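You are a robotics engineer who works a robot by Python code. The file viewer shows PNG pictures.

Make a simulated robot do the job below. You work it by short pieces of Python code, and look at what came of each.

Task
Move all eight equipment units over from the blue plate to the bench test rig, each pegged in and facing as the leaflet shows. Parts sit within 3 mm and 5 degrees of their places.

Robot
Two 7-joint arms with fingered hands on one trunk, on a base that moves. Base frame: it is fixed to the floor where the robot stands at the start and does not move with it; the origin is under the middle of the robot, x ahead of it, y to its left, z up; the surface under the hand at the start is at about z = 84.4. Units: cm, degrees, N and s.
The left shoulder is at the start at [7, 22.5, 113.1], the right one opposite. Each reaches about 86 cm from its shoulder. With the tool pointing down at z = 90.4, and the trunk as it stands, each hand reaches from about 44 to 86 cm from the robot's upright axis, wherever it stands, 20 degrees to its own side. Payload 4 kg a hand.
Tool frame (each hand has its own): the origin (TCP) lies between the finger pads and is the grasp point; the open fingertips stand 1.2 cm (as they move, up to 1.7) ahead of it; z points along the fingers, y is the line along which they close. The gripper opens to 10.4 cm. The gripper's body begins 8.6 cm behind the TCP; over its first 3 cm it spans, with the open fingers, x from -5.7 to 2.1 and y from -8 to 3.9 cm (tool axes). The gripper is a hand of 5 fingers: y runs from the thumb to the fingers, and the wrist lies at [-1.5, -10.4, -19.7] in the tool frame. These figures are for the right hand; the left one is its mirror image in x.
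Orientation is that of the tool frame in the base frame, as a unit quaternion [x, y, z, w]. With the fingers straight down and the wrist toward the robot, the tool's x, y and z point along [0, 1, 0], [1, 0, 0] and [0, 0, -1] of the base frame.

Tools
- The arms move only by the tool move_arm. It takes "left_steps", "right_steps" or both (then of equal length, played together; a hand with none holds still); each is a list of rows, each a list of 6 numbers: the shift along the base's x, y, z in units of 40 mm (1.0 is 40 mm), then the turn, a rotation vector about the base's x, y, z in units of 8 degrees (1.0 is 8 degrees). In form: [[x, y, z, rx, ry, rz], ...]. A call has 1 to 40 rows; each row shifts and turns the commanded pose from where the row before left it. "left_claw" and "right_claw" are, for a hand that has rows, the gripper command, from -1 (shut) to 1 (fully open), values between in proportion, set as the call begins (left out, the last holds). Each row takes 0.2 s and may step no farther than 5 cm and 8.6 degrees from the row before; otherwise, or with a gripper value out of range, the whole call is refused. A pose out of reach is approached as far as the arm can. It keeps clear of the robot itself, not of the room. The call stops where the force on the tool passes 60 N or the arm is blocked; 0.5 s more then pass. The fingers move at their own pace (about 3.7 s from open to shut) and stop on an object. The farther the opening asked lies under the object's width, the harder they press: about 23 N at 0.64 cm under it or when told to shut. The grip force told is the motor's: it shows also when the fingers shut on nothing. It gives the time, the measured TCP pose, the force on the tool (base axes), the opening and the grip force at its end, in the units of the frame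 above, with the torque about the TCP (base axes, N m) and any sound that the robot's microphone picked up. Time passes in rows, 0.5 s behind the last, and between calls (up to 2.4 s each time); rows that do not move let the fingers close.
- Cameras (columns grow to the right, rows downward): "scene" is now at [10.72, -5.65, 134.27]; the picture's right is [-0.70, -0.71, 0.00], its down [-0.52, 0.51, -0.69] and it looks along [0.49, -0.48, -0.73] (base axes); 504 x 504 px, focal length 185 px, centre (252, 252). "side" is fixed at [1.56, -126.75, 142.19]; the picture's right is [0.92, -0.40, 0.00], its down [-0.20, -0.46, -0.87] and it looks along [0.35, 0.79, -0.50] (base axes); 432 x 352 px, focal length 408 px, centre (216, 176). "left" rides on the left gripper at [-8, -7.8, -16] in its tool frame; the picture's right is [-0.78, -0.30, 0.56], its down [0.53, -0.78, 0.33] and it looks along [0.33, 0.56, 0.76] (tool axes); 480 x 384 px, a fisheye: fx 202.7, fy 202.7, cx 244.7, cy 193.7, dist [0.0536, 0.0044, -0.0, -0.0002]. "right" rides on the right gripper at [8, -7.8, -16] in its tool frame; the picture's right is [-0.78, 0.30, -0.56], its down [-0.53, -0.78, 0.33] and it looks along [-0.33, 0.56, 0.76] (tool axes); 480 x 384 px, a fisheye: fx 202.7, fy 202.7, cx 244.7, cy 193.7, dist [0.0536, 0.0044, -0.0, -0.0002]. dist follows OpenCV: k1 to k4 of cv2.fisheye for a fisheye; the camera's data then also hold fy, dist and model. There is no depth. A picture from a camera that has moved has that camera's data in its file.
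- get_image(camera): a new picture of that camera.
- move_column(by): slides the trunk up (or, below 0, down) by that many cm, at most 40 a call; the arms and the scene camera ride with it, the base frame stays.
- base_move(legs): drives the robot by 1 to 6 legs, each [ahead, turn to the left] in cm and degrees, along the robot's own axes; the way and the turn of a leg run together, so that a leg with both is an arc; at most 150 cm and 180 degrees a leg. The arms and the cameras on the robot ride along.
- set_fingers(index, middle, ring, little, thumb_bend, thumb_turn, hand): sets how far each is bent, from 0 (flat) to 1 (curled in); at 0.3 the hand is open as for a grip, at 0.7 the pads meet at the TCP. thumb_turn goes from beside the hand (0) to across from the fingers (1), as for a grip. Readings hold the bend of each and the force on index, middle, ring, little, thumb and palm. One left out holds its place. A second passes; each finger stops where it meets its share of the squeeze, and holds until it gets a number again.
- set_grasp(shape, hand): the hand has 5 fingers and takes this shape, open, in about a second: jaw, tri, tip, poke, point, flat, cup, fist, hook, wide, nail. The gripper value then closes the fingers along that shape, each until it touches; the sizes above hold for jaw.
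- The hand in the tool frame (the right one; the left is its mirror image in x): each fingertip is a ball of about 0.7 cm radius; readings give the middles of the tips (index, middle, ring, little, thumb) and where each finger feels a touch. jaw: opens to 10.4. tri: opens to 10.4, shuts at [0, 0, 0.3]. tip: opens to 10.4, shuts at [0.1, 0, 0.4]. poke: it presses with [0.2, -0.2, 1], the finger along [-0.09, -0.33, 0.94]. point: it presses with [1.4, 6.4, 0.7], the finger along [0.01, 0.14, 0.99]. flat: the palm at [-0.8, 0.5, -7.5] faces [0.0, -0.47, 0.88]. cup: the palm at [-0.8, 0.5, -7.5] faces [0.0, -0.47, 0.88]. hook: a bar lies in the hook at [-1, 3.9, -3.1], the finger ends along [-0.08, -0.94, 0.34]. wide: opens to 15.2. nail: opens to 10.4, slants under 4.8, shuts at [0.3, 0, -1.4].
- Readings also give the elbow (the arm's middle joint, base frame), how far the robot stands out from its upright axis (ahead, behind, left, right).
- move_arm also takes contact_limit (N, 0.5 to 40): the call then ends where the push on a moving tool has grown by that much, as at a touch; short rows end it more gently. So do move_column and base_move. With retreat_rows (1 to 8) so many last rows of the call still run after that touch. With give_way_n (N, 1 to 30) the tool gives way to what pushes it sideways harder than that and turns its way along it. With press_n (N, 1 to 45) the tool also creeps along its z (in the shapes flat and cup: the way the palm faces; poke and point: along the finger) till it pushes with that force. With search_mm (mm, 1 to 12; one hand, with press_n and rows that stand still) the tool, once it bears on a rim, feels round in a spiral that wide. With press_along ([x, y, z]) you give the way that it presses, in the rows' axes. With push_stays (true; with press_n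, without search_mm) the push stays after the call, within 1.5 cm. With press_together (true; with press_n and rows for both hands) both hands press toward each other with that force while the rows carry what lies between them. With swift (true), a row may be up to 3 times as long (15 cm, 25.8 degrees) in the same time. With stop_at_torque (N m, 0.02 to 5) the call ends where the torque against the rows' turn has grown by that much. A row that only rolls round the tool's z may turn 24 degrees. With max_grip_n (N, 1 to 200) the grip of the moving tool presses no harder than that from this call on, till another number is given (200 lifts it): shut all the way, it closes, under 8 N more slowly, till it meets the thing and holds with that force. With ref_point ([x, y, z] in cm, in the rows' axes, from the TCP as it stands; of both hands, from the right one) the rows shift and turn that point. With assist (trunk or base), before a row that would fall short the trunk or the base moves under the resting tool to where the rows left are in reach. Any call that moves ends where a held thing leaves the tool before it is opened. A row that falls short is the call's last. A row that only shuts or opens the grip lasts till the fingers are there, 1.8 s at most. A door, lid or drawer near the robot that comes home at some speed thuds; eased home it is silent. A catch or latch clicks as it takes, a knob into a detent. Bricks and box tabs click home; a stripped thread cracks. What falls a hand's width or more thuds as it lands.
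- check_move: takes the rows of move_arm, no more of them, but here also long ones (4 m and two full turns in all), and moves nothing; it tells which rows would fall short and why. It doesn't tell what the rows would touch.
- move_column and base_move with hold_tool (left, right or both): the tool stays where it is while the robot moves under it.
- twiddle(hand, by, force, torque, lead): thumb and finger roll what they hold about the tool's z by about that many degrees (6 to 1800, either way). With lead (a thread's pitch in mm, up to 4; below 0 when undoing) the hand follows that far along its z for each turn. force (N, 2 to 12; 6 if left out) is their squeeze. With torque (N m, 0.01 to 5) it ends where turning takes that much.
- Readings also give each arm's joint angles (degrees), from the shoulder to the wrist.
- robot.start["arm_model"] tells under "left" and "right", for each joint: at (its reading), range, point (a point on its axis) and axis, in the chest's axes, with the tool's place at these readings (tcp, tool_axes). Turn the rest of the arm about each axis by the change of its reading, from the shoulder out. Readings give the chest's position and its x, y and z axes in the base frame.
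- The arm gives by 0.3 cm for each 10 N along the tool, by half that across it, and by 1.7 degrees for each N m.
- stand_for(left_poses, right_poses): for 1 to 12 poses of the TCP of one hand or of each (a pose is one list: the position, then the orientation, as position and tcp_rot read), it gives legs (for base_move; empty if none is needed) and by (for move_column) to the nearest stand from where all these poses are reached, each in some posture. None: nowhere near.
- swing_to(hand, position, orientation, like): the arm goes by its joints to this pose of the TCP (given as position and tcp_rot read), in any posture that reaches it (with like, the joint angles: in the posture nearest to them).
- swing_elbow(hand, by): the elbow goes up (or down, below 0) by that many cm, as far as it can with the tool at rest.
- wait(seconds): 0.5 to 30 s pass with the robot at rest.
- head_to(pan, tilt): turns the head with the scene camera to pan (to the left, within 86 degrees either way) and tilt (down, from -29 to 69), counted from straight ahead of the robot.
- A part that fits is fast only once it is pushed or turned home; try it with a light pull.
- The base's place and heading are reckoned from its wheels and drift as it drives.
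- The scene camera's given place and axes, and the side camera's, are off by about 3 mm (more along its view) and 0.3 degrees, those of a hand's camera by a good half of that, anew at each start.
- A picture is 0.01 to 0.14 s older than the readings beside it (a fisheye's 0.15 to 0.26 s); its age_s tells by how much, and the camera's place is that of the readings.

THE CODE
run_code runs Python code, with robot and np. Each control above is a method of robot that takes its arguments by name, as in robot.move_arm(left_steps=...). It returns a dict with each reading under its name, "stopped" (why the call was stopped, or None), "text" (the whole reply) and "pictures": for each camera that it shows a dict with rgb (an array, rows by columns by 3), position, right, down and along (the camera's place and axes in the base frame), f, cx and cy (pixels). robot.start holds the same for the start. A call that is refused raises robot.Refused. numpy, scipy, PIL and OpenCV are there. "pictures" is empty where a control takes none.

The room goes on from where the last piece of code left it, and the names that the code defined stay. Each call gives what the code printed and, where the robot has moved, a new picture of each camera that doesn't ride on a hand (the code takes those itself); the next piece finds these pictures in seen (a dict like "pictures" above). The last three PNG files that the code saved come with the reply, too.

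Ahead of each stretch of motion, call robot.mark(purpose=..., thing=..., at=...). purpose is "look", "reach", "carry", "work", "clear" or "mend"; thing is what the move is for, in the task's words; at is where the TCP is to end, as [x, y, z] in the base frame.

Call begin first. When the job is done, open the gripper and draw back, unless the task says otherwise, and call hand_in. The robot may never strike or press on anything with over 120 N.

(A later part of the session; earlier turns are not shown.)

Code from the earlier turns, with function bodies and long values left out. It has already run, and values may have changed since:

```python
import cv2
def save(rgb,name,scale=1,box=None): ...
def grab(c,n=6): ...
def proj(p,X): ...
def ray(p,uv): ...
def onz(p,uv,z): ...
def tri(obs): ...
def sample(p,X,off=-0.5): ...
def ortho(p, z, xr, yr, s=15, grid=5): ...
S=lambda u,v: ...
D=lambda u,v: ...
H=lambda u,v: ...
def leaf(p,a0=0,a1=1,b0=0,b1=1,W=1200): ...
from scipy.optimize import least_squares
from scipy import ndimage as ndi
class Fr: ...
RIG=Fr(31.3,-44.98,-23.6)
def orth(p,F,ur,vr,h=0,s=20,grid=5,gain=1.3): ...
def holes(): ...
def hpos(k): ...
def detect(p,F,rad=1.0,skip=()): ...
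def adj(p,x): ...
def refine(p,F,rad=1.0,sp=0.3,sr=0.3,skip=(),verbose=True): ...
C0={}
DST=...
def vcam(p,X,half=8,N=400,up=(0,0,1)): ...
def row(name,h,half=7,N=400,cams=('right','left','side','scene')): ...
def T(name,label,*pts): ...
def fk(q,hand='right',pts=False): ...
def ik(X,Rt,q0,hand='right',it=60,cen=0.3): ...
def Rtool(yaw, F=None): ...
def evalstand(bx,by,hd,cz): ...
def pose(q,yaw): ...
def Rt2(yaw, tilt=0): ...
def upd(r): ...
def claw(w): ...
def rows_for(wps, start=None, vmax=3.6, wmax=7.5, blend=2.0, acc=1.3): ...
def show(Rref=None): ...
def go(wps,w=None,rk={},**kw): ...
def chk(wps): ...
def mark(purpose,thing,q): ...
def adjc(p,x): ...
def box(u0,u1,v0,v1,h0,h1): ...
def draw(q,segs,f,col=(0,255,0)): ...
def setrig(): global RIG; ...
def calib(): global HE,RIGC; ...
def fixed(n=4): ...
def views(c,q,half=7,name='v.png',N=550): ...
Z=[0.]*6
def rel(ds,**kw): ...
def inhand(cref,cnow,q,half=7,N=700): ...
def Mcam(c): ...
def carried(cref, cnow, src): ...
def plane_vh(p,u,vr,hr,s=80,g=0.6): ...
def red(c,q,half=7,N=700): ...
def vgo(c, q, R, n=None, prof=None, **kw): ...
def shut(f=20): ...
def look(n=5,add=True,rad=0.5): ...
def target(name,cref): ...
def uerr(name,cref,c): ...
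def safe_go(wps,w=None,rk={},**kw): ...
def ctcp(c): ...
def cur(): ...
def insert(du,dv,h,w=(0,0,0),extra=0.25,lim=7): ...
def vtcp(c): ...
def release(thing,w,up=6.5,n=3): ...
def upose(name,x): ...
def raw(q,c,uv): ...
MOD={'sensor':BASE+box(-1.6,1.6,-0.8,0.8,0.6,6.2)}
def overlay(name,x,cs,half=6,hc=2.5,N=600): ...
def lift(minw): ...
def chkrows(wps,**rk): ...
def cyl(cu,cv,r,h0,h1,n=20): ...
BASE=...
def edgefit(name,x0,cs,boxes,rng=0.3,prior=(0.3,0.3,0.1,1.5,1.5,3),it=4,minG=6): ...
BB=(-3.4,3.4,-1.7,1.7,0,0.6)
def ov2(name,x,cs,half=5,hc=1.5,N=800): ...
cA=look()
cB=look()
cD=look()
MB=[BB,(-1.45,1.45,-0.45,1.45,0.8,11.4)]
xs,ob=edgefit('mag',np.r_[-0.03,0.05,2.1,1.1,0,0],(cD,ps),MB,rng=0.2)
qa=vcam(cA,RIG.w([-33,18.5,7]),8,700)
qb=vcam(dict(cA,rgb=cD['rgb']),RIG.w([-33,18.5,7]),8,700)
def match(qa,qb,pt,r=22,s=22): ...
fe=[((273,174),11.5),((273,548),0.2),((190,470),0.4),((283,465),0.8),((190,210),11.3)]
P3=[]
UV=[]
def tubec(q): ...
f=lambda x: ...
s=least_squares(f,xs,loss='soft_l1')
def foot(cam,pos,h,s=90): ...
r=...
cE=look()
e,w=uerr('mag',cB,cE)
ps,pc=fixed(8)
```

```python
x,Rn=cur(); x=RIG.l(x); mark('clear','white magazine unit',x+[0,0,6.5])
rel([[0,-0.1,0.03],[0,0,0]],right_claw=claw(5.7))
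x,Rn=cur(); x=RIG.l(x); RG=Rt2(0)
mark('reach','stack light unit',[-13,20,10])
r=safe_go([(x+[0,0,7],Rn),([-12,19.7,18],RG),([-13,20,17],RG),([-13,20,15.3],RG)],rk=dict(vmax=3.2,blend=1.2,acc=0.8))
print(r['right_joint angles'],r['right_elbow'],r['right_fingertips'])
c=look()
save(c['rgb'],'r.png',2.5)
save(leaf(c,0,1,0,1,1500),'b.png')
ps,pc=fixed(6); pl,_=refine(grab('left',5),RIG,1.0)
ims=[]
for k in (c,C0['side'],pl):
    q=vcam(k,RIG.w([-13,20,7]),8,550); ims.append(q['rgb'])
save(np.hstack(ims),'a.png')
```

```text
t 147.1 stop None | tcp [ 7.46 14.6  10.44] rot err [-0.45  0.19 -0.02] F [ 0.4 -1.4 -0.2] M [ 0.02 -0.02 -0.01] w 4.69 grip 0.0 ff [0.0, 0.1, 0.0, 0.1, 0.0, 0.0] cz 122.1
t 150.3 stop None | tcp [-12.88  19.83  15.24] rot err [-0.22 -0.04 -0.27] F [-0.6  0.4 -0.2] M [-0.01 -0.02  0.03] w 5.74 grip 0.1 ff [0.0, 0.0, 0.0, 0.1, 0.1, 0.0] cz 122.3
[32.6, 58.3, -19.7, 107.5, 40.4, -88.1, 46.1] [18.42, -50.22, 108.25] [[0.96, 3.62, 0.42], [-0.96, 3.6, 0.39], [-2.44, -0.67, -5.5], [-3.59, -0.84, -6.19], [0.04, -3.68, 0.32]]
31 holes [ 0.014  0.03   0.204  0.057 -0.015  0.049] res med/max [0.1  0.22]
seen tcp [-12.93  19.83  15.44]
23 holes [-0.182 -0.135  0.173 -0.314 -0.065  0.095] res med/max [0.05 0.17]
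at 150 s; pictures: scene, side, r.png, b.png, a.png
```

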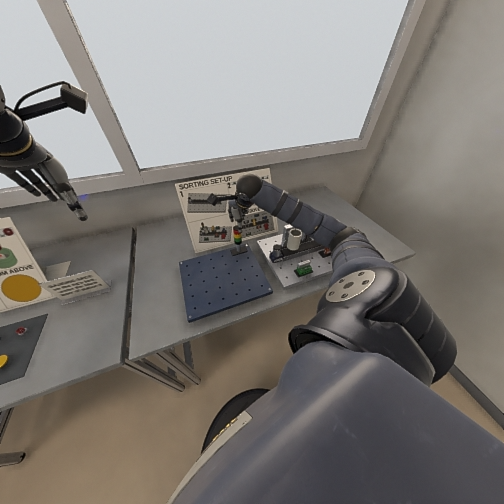

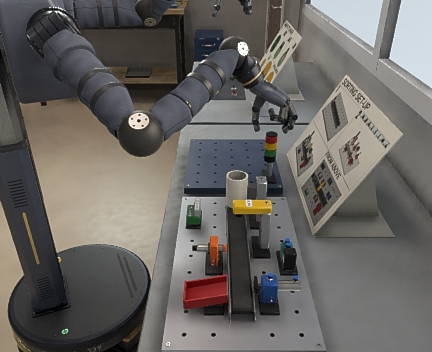

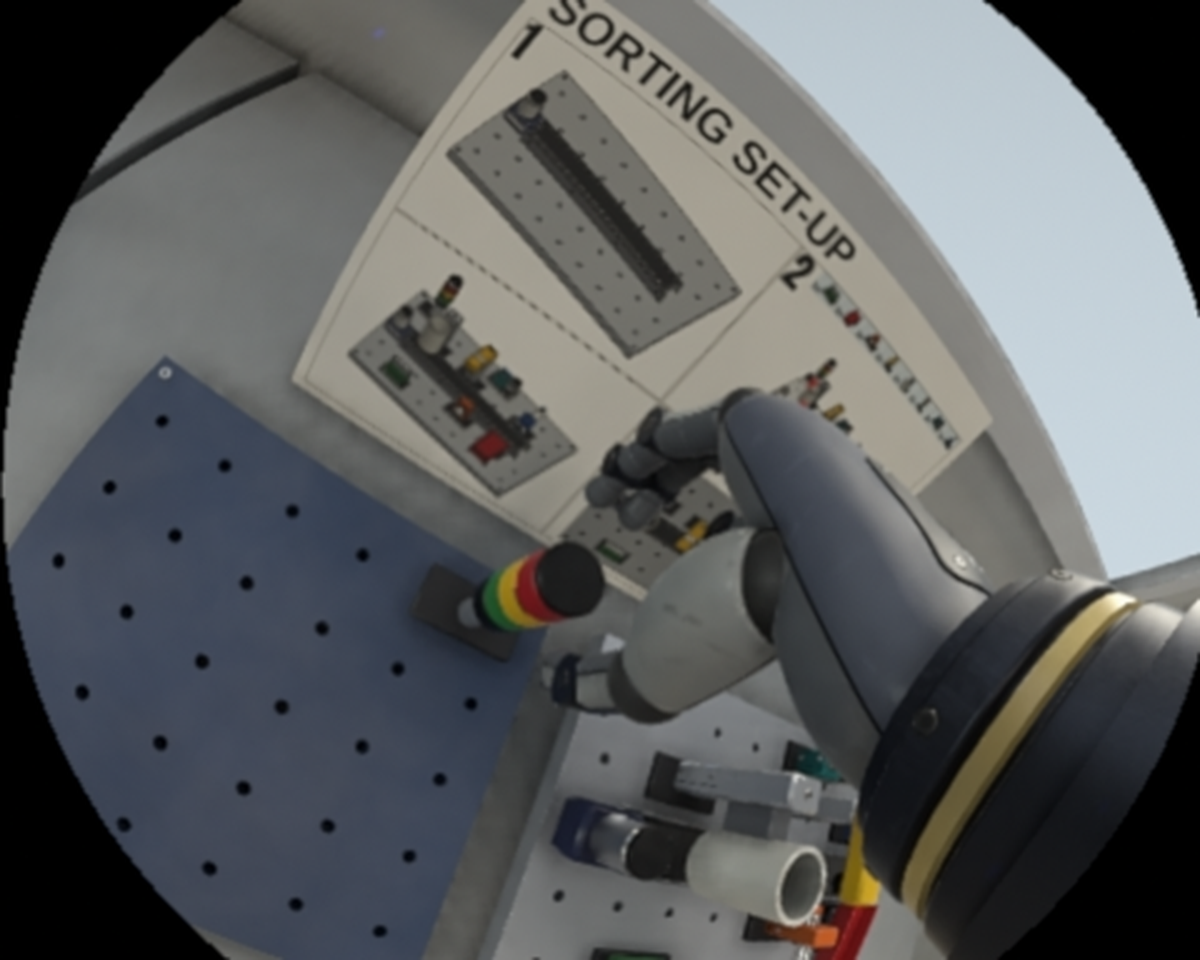

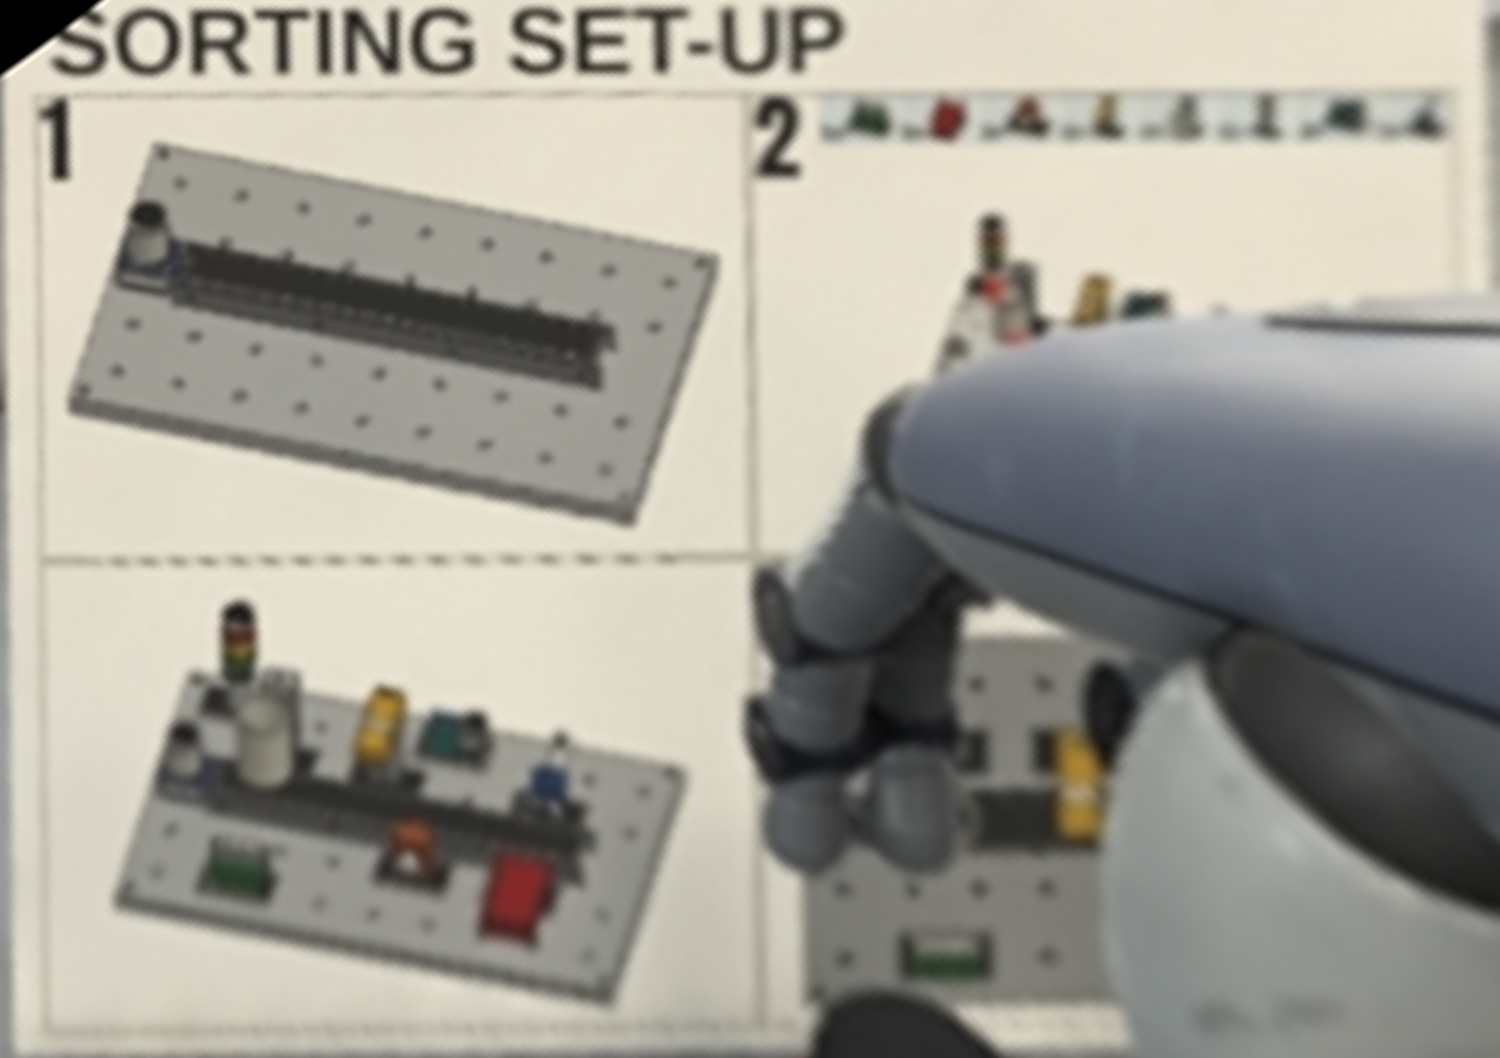

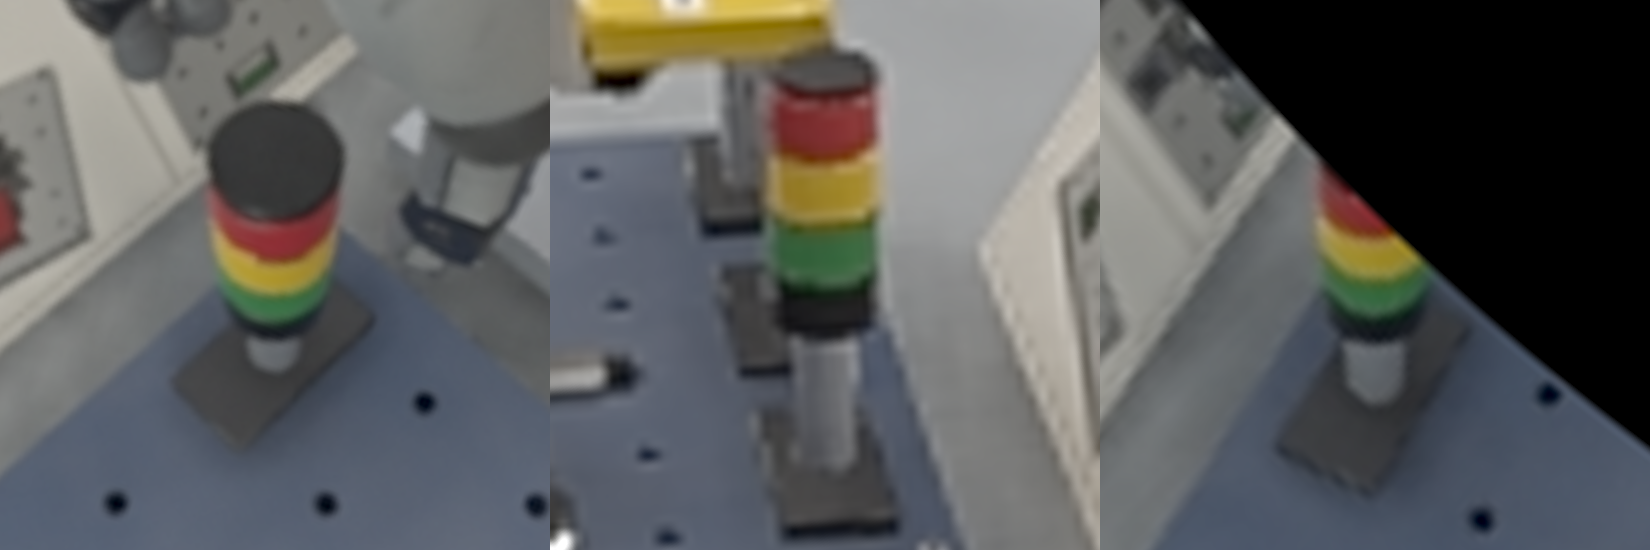

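```python
r=vgo(c,[-12.97,19.88,10.15],RG,prof=[0.6,1.3,1.5,1.2,0.5],right_claw=claw(4.4))
cA=look(); x=vtcp(cA)[0]; assert np.abs(x-[-13,19.9,10.1]).max()<0.25
r=shut(15); print(r['right_fingertips'])
cB=look()
save(np.hstack([vcam(k,RIG.w([-13,20,6]),8,700)['rgb'] for k in (cA,cB)]),'a.png')
Xt,Rt=target('light',cB); print(Xt)
```

```text
t 151.7 stop None | tcp [-12.95  19.94   9.98] rot err [ 0.24 -0.18  0.18] F [1.  0.2 0.3] M [ 0.01  0.   -0.01] w 4.42 grip 0.1 ff [0.0, 0.0, 0.0, 0.1, 0.0, 0.1] cz 122.3
27 holes [-0.113  0.072 -0.081  0.107  0.     0.097] res med/max [0.1  0.22]
seen tcp [-13.01  19.81   9.88]
t 153.4 stop None | tcp [-12.93  19.94  10.  ] rot err [ 0.26 -0.18  0.16] F [ 0.9 -0.6 -0.1] M [ 0.03  0.   -0.03] w 2.74 grip 11.4 ff [4.1, 3.4, 0.0, 0.1, 7.3, 0.0] cz 122.3
[[0.74, 1.46, 0.42], [-0.59, 1.52, 0.47], None, None, [0.09, -1.49, 0.14]]
[[0.87, 1.91, 0.45], [-0.88, 1.91, 0.39], [-2.46, -0.67, -6.04], [-3.57, -0.72, -6.64], [-0.05, -2.01, 0.27]]
27 holes [-0.076  0.033 -0.126  0.068 -0.051  0.118] res med/max [0.11 0.24]
seen tcp [-12.97  19.88   9.87]
[ 2.53303688 19.87992564  9.86507599]
at 153 s; pictures: scene, side, a.png
```

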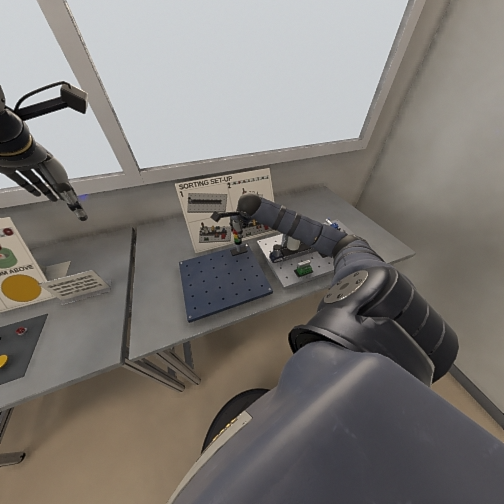

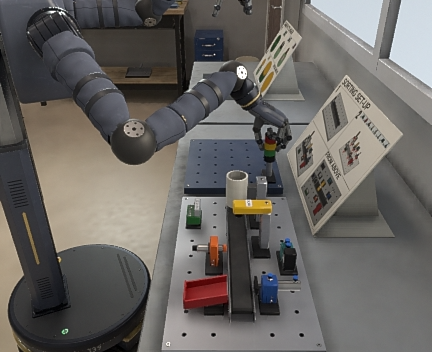

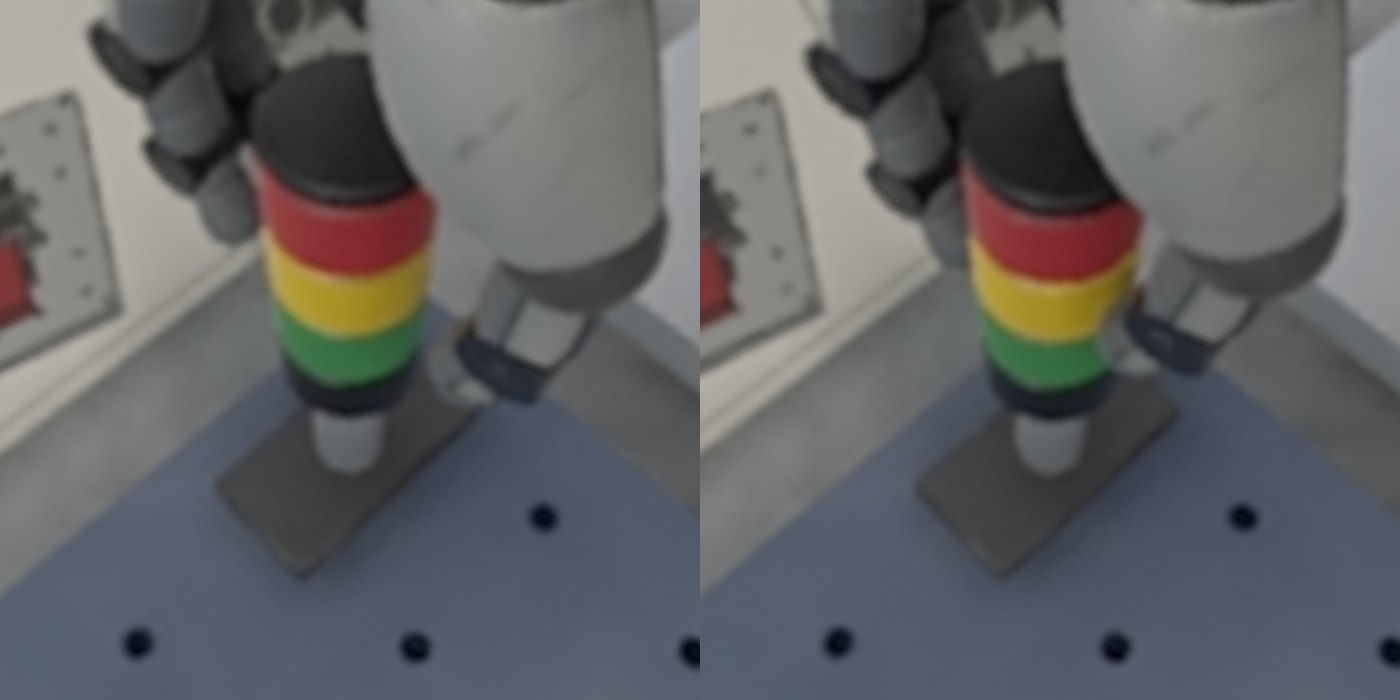

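```python
mark('carry','stack light unit',Xt)
x,Rn=cur(); x=RIG.l(x); RG=Rn
rows=[Z,Z]+rows_for([(x+[0,0,3.6],Rn),(x+[15.5,0,3.6],Rn),(x+[15.5,0,2.1],Rn)],vmax=2.4,blend=1.2,acc=0.45)
assert robot.check_move(right_steps=rows)['text'].startswith('every')
r=upd(robot.move_arm(right_steps=rows)); show(RG); print(r['right_touch'])
cD=look(); e,w=uerr('light',cB,cD)
save(inhand(cA,cD,[-13,20,6],8),'a.png')
ps,pc=fixed(8)
def foot(cam,pos,h,s=80):
    F=Fr(*RIG.w([pos[0],pos[1],0])[:2],RIG.a,RIG.o[2])
    im=orth(cam,F,(-4.5,4.5),(-3,3),h+0.3,s,grid=0,gain=1.8)
    cv2.rectangle(im,(int((4.5-3.4)*s),int((3-1.7)*s)),(int((4.5+3.4)*s),int((3+1.7)*s)),(0,255,0),1); return im
save(np.hstack([foot(cA,(-13,20),0),foot(cD,(2.5,20),e[2])]),'b.png')
xs,ob=edgefit('light',np.r_[e,w],(cD,ps),[BB],rng=0.35)
save(overlay('light',np.r_[0,0,e[2],0,0,0],(cD,ps),8.5,6,850),'c.png')
```

```text
t 157.0 stop None | tcp [ 2.68 19.85 12.13] rot err [-0.03  0.07  0.07] F [ 0.8  0.1 -1.5] M [ 0.02 -0.    0.  ] w 2.57 grip 15.0 ff [6.7, 6.1, 0.0, 0.1, 13.0, 0.0] cz 122.3
[[0.67, 1.42, 0.38], [-0.71, 1.43, 0.41], None, None, [0.12, -1.5, 0.27]]
16 holes [0.038 0.01  0.139 0.093 0.039 0.021] res med/max [0.1  0.58]
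seen tcp [ 2.64 19.86 12.25]
unit off [ 0.1  -0.04  2.38] rot [-0.12  0.05 -0.03]
63 edge pts; pose [ 0.03 -0.13  2.49  2.52  1.14 -1.92] pegs [[-2.5, 0.02, 1.14], [2.5, -0.15, 1.04]]
at 157 s; pictures: scene, side, a.png, b.png, c.png
```

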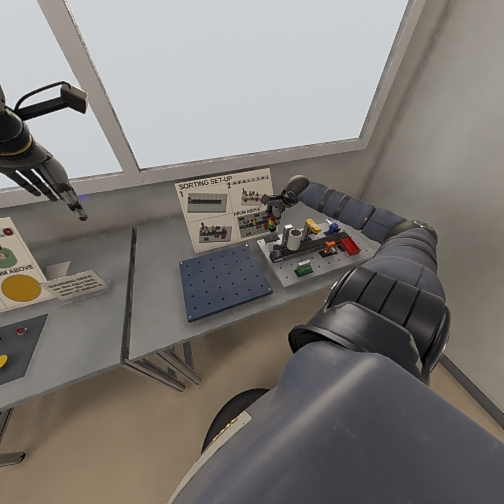

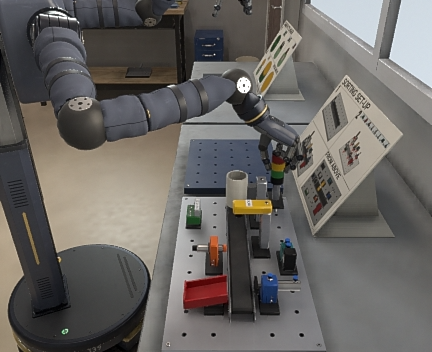

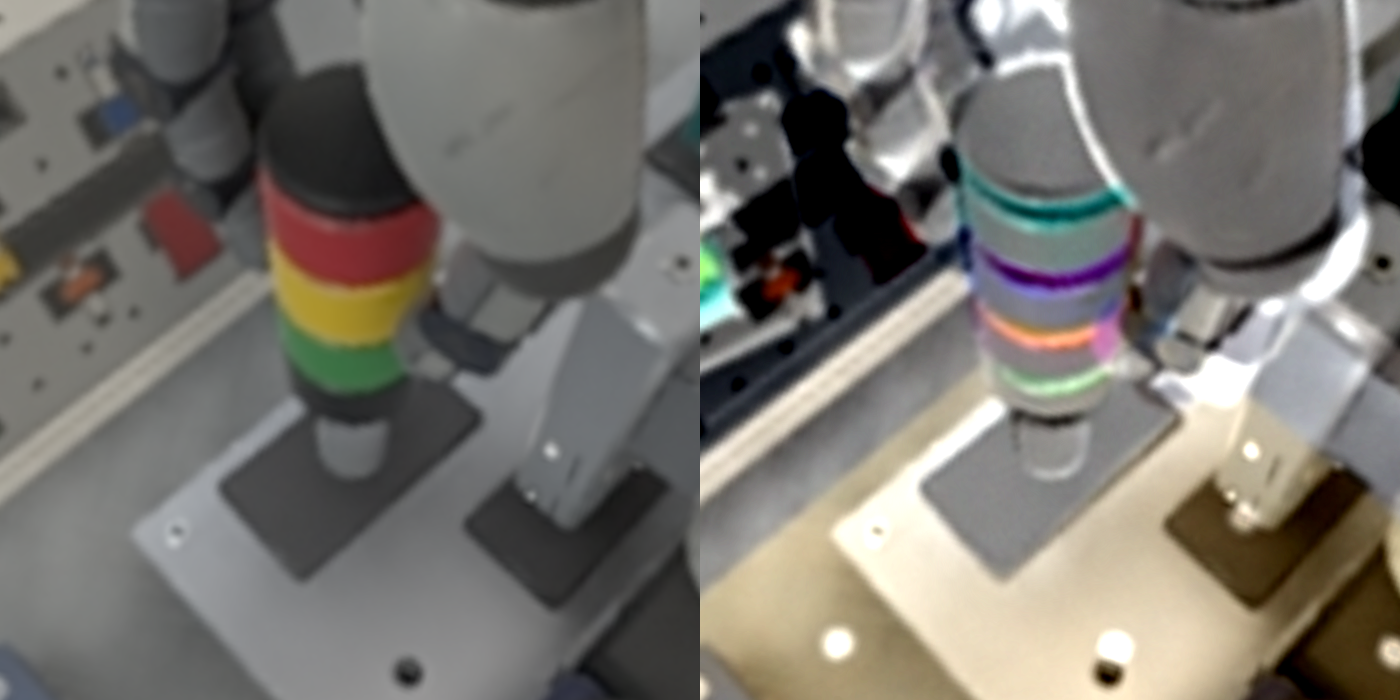

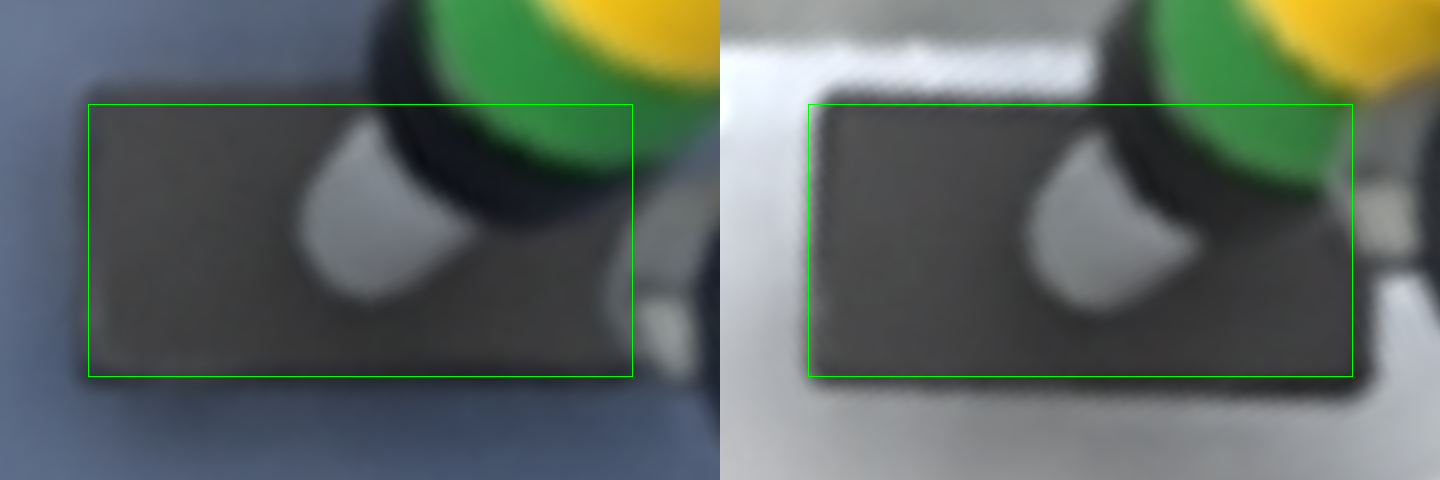

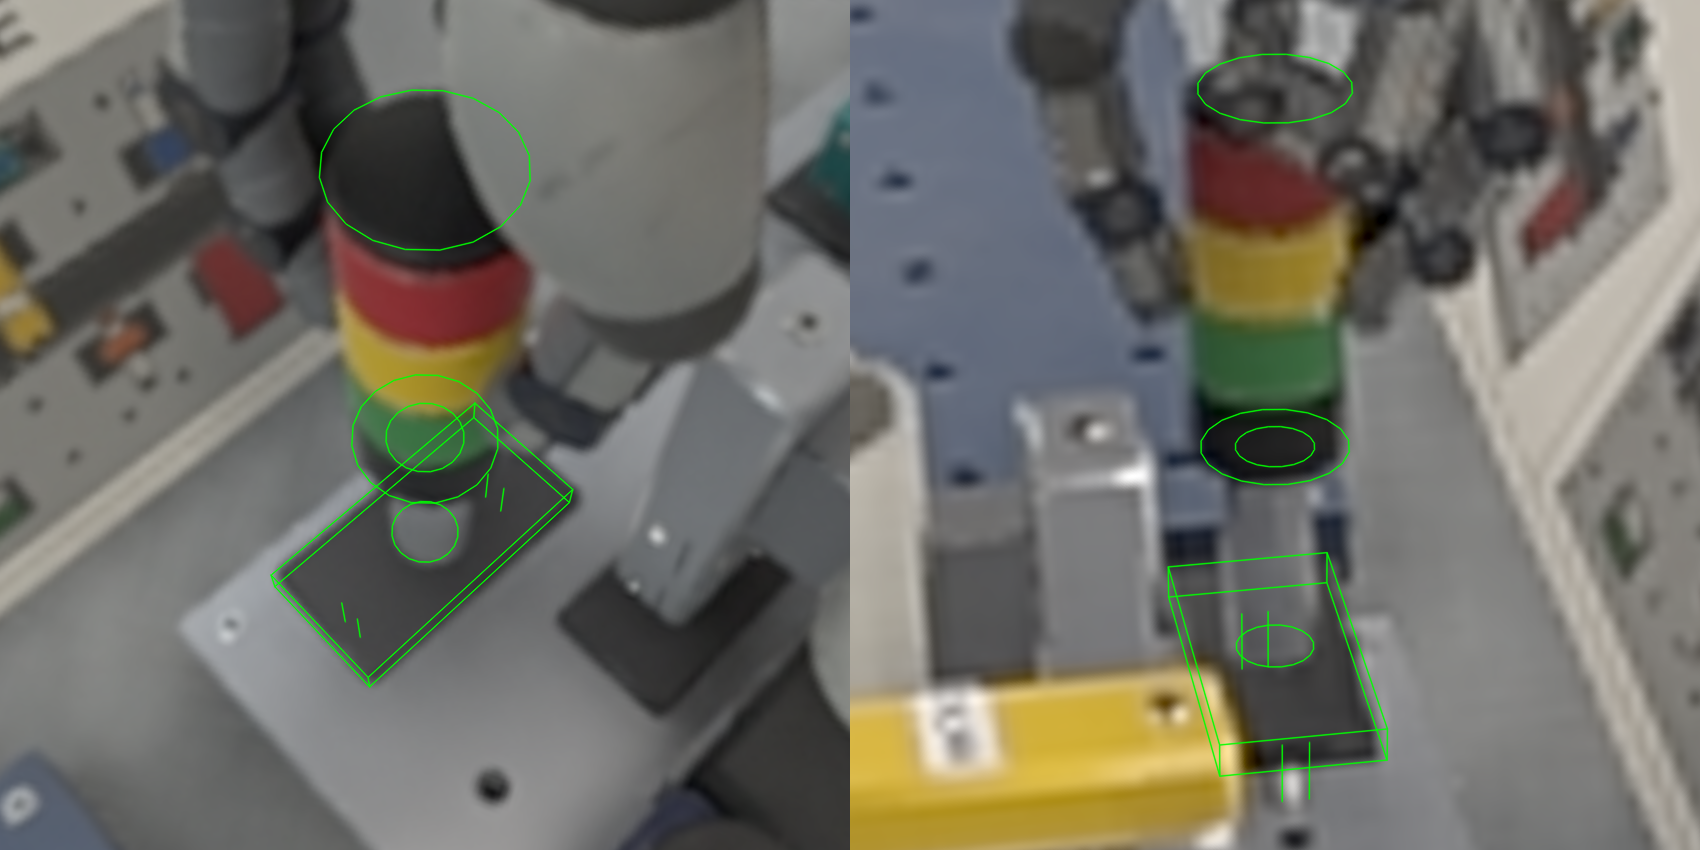

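```python
r=rel([[-0.08,0.08,-0.3,0,0,1.6],[0,0,-0.3]])
cE=look(); e,w=uerr('light',cB,cE); ps,pc=fixed(8)
save(np.hstack([foot(cA,(-13,20),0),foot(cE,(2.5,20),e[2]-0.04)]),'b.png')
xs,ob=edgefit('light',np.r_[0,0,e[2],0,0,0],(cE,ps),[BB],rng=0.35)
```

```text
t 157.9 stop None | tcp [ 2.52 19.93 11.55] rot err [-0.04  0.05  1.53] F [ 0.8  0.8 -0.9] M [-0.01  0.03 -0.02] w 2.57 grip 15.1 ff [6.8, 6.3, 0.1, 0.1, 13.1, 0.0] cz 122.3
16 holes [ 0.038 -0.015 -0.075  0.158  0.059  0.124] res med/max [0.09 0.27]
seen tcp [ 2.46 19.96 11.44]
unit off [-0.09  0.04  1.58] rot [-0.18  0.08  1.53]
63 edge pts; pose [-0.12 -0.08  1.73  1.97 -0.01  0.  ] pegs [[-2.62, -0.03, 0.33], [2.38, -0.03, 0.33]]
at 158 s; pictures: scene, side, b.png
```

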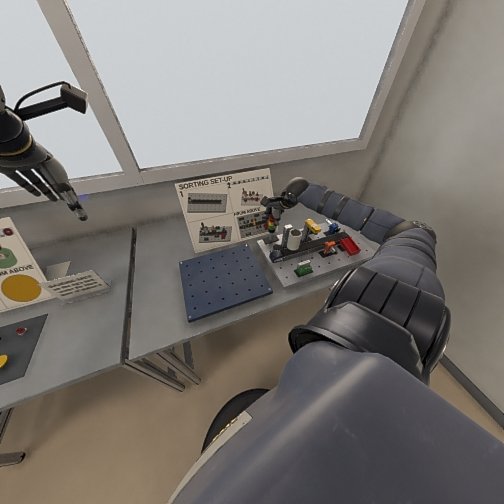

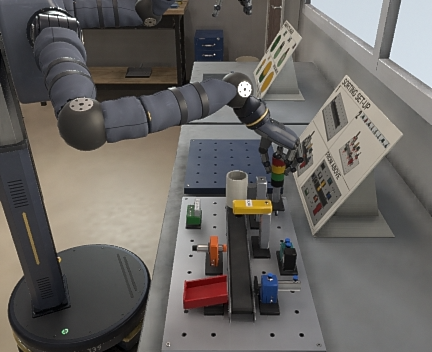

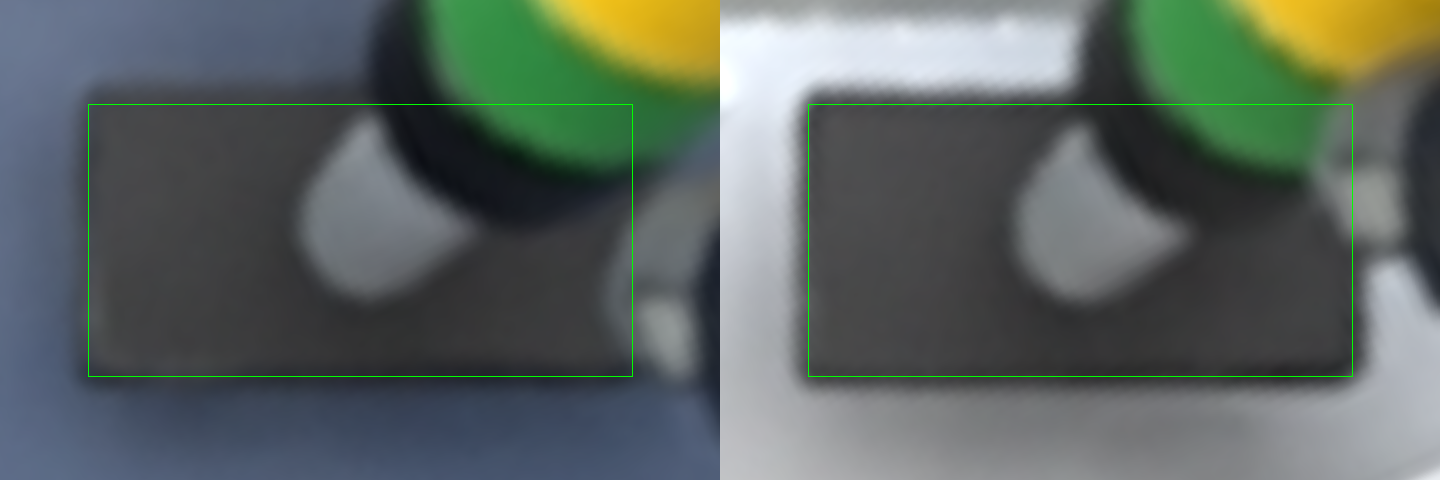

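```python
mark('work','stack light unit',[2.5,19.95,9.9])
r=rel([[0.01,0.01,-0.15],[0,0,-0.15]]+[[0,0,-0.25]]*7+[[0,0,-0.1],[0,0,0]],contact_limit=6); print(r['right_touch'])
cE=look(); e,w=uerr('light',cB,cE); ps,pc=fixed(8)
save(np.hstack([foot(cA,(-13,20),0),foot(cE,(2.5,20),max(0,e[2]-0.04))]),'b.png')
save(overlay('light',np.zeros(6),(cE,ps),8.5,6,750),'c.png')
```

```text
t 160.4 stop stopped in row 10 (right hand): the force on the tool changed by as much as was asked; the commanded pose now lies on the row's line, as far along as the tool got | tcp [ 2.55 20.04  9.92] rot err [-0.08  0.06  1.45] F [ 1.  -0.3  0.6] M [-0.03 -0.01 -0.02] w 2.48 grip 15.4 ff [6.5, 6.5, 0.0, 0.1, 13.0, 0.0] cz 122.3
["stopped in row 10 (right hand): the force on the tool changed by as much as was asked; the commanded pose now lies on the row's line, as far along as the tool got"]
[[0.7, 1.46, 0.41], [-0.71, 1.39, 0.4], None, None, [-0.04, -1.58, 0.33]]
14 holes [ 0.048  0.018 -0.051  0.148  0.073  0.092] res med/max [0.08 0.28]
seen tcp [ 2.47 20.06  9.84]
unit off [-0.08  0.14 -0.03] rot [-0.22  0.08  1.43]
at 160 s; pictures: scene, side, b.png, c.png
```

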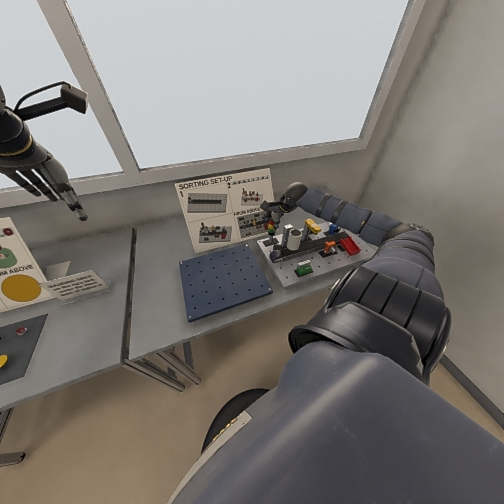

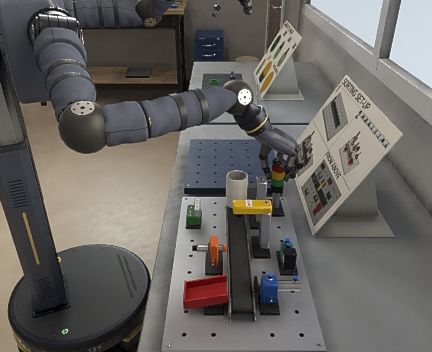

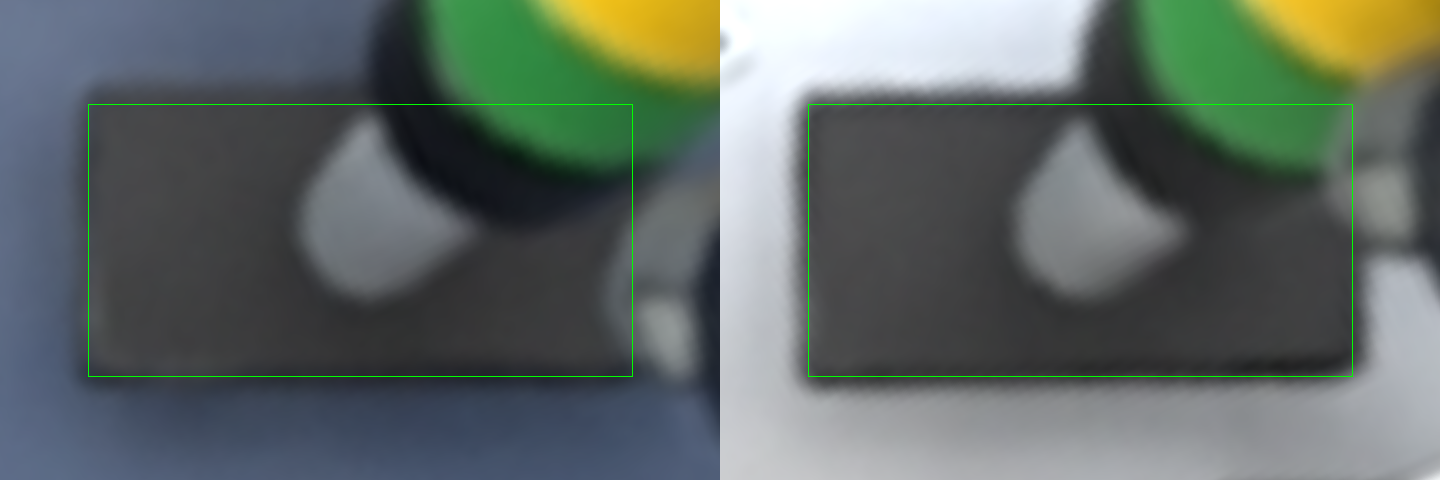

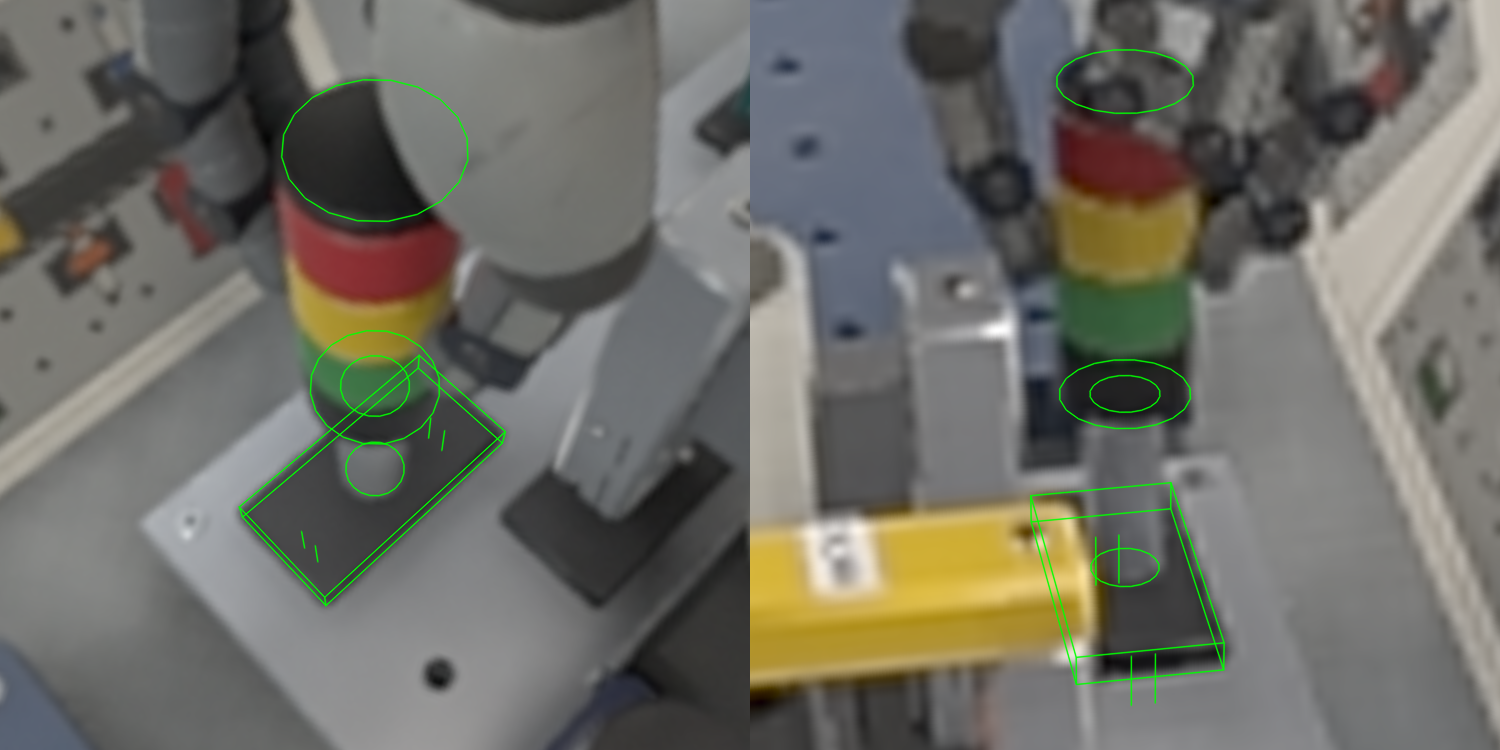

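```python
x,Rn=cur(); x=RIG.l(x); mark('clear','stack light unit',[4,12,26])
rel([[0,0,0.03],[0,0,0]],right_claw=claw(5.5))
r=safe_go([(x+[0,0,8],Rn),([4,12,26],Rt2(-20))],w=10.4,rk=dict(vmax=3.2,blend=1.5,acc=0.9))
c=look(8); ps,pc=fixed(10); ps,_=refine(dict(ps),RIG,0.5)
MOD['pusher']=BASE+box(-1.4,1.4,-1.4,1.4,0.75,5.5)
MOD['chute']=BASE+[(np.array(a,float),np.array(b,float)) for a,b in [((-2.47,2.38,4.2),(-2.47,-5.37,2.77)),((2.47,2.38,4.2),(2.47,-5.37,2.77)),((-2.47,-5.37,2.77),(2.47,-5.37,2.77))]]
for k,nm,half in ((c,'a.png',25),(ps,'b.png',19)):
    q=vcam(k,RIG.w([17,10,3]),half,1200)
    for n in DST: draw(q,[s for s in MOD[n] if min(s[0][2],s[1][2])>=0],upose(n,np.zeros(6)))
    save(q['rgb'],nm)
save(ps['rgb'],'c.png',5,(160,150,400,352))
```

```text
t 162.1 stop None | tcp [ 2.46 20.02  9.82] rot err [-0.05  0.    1.47] F [ 0.4 -0.   1.1] M [-0.   -0.02  0.  ] w 5.44 grip 0.1 ff [0.0, 0.0, 0.0, 0.1, 0.0, 0.0] cz 122.3
t 164.5 stop None | tcp [ 4.01 11.99 26.14] rot err [ 0.12 -0.2   0.08] F [ 1.  -0.1  0.3] M [ 0.02 -0.   -0.01] w 9.82 grip 0.1 ff [0.0, 0.0, 0.0, 0.0, 0.1, 0.0] cz 122.3
29 holes [-0.027 -0.047 -0.141  0.249 -0.024  0.12 ] res med/max [0.09 0.17]
seen tcp [ 3.98 11.98 25.95]
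33 holes [ 0.02  -0.006 -0.033  0.02   0.011 -0.001] res med/max [0.07 0.3 ]
at 165 s; pictures: scene, side, a.png, b.png, c.png
```

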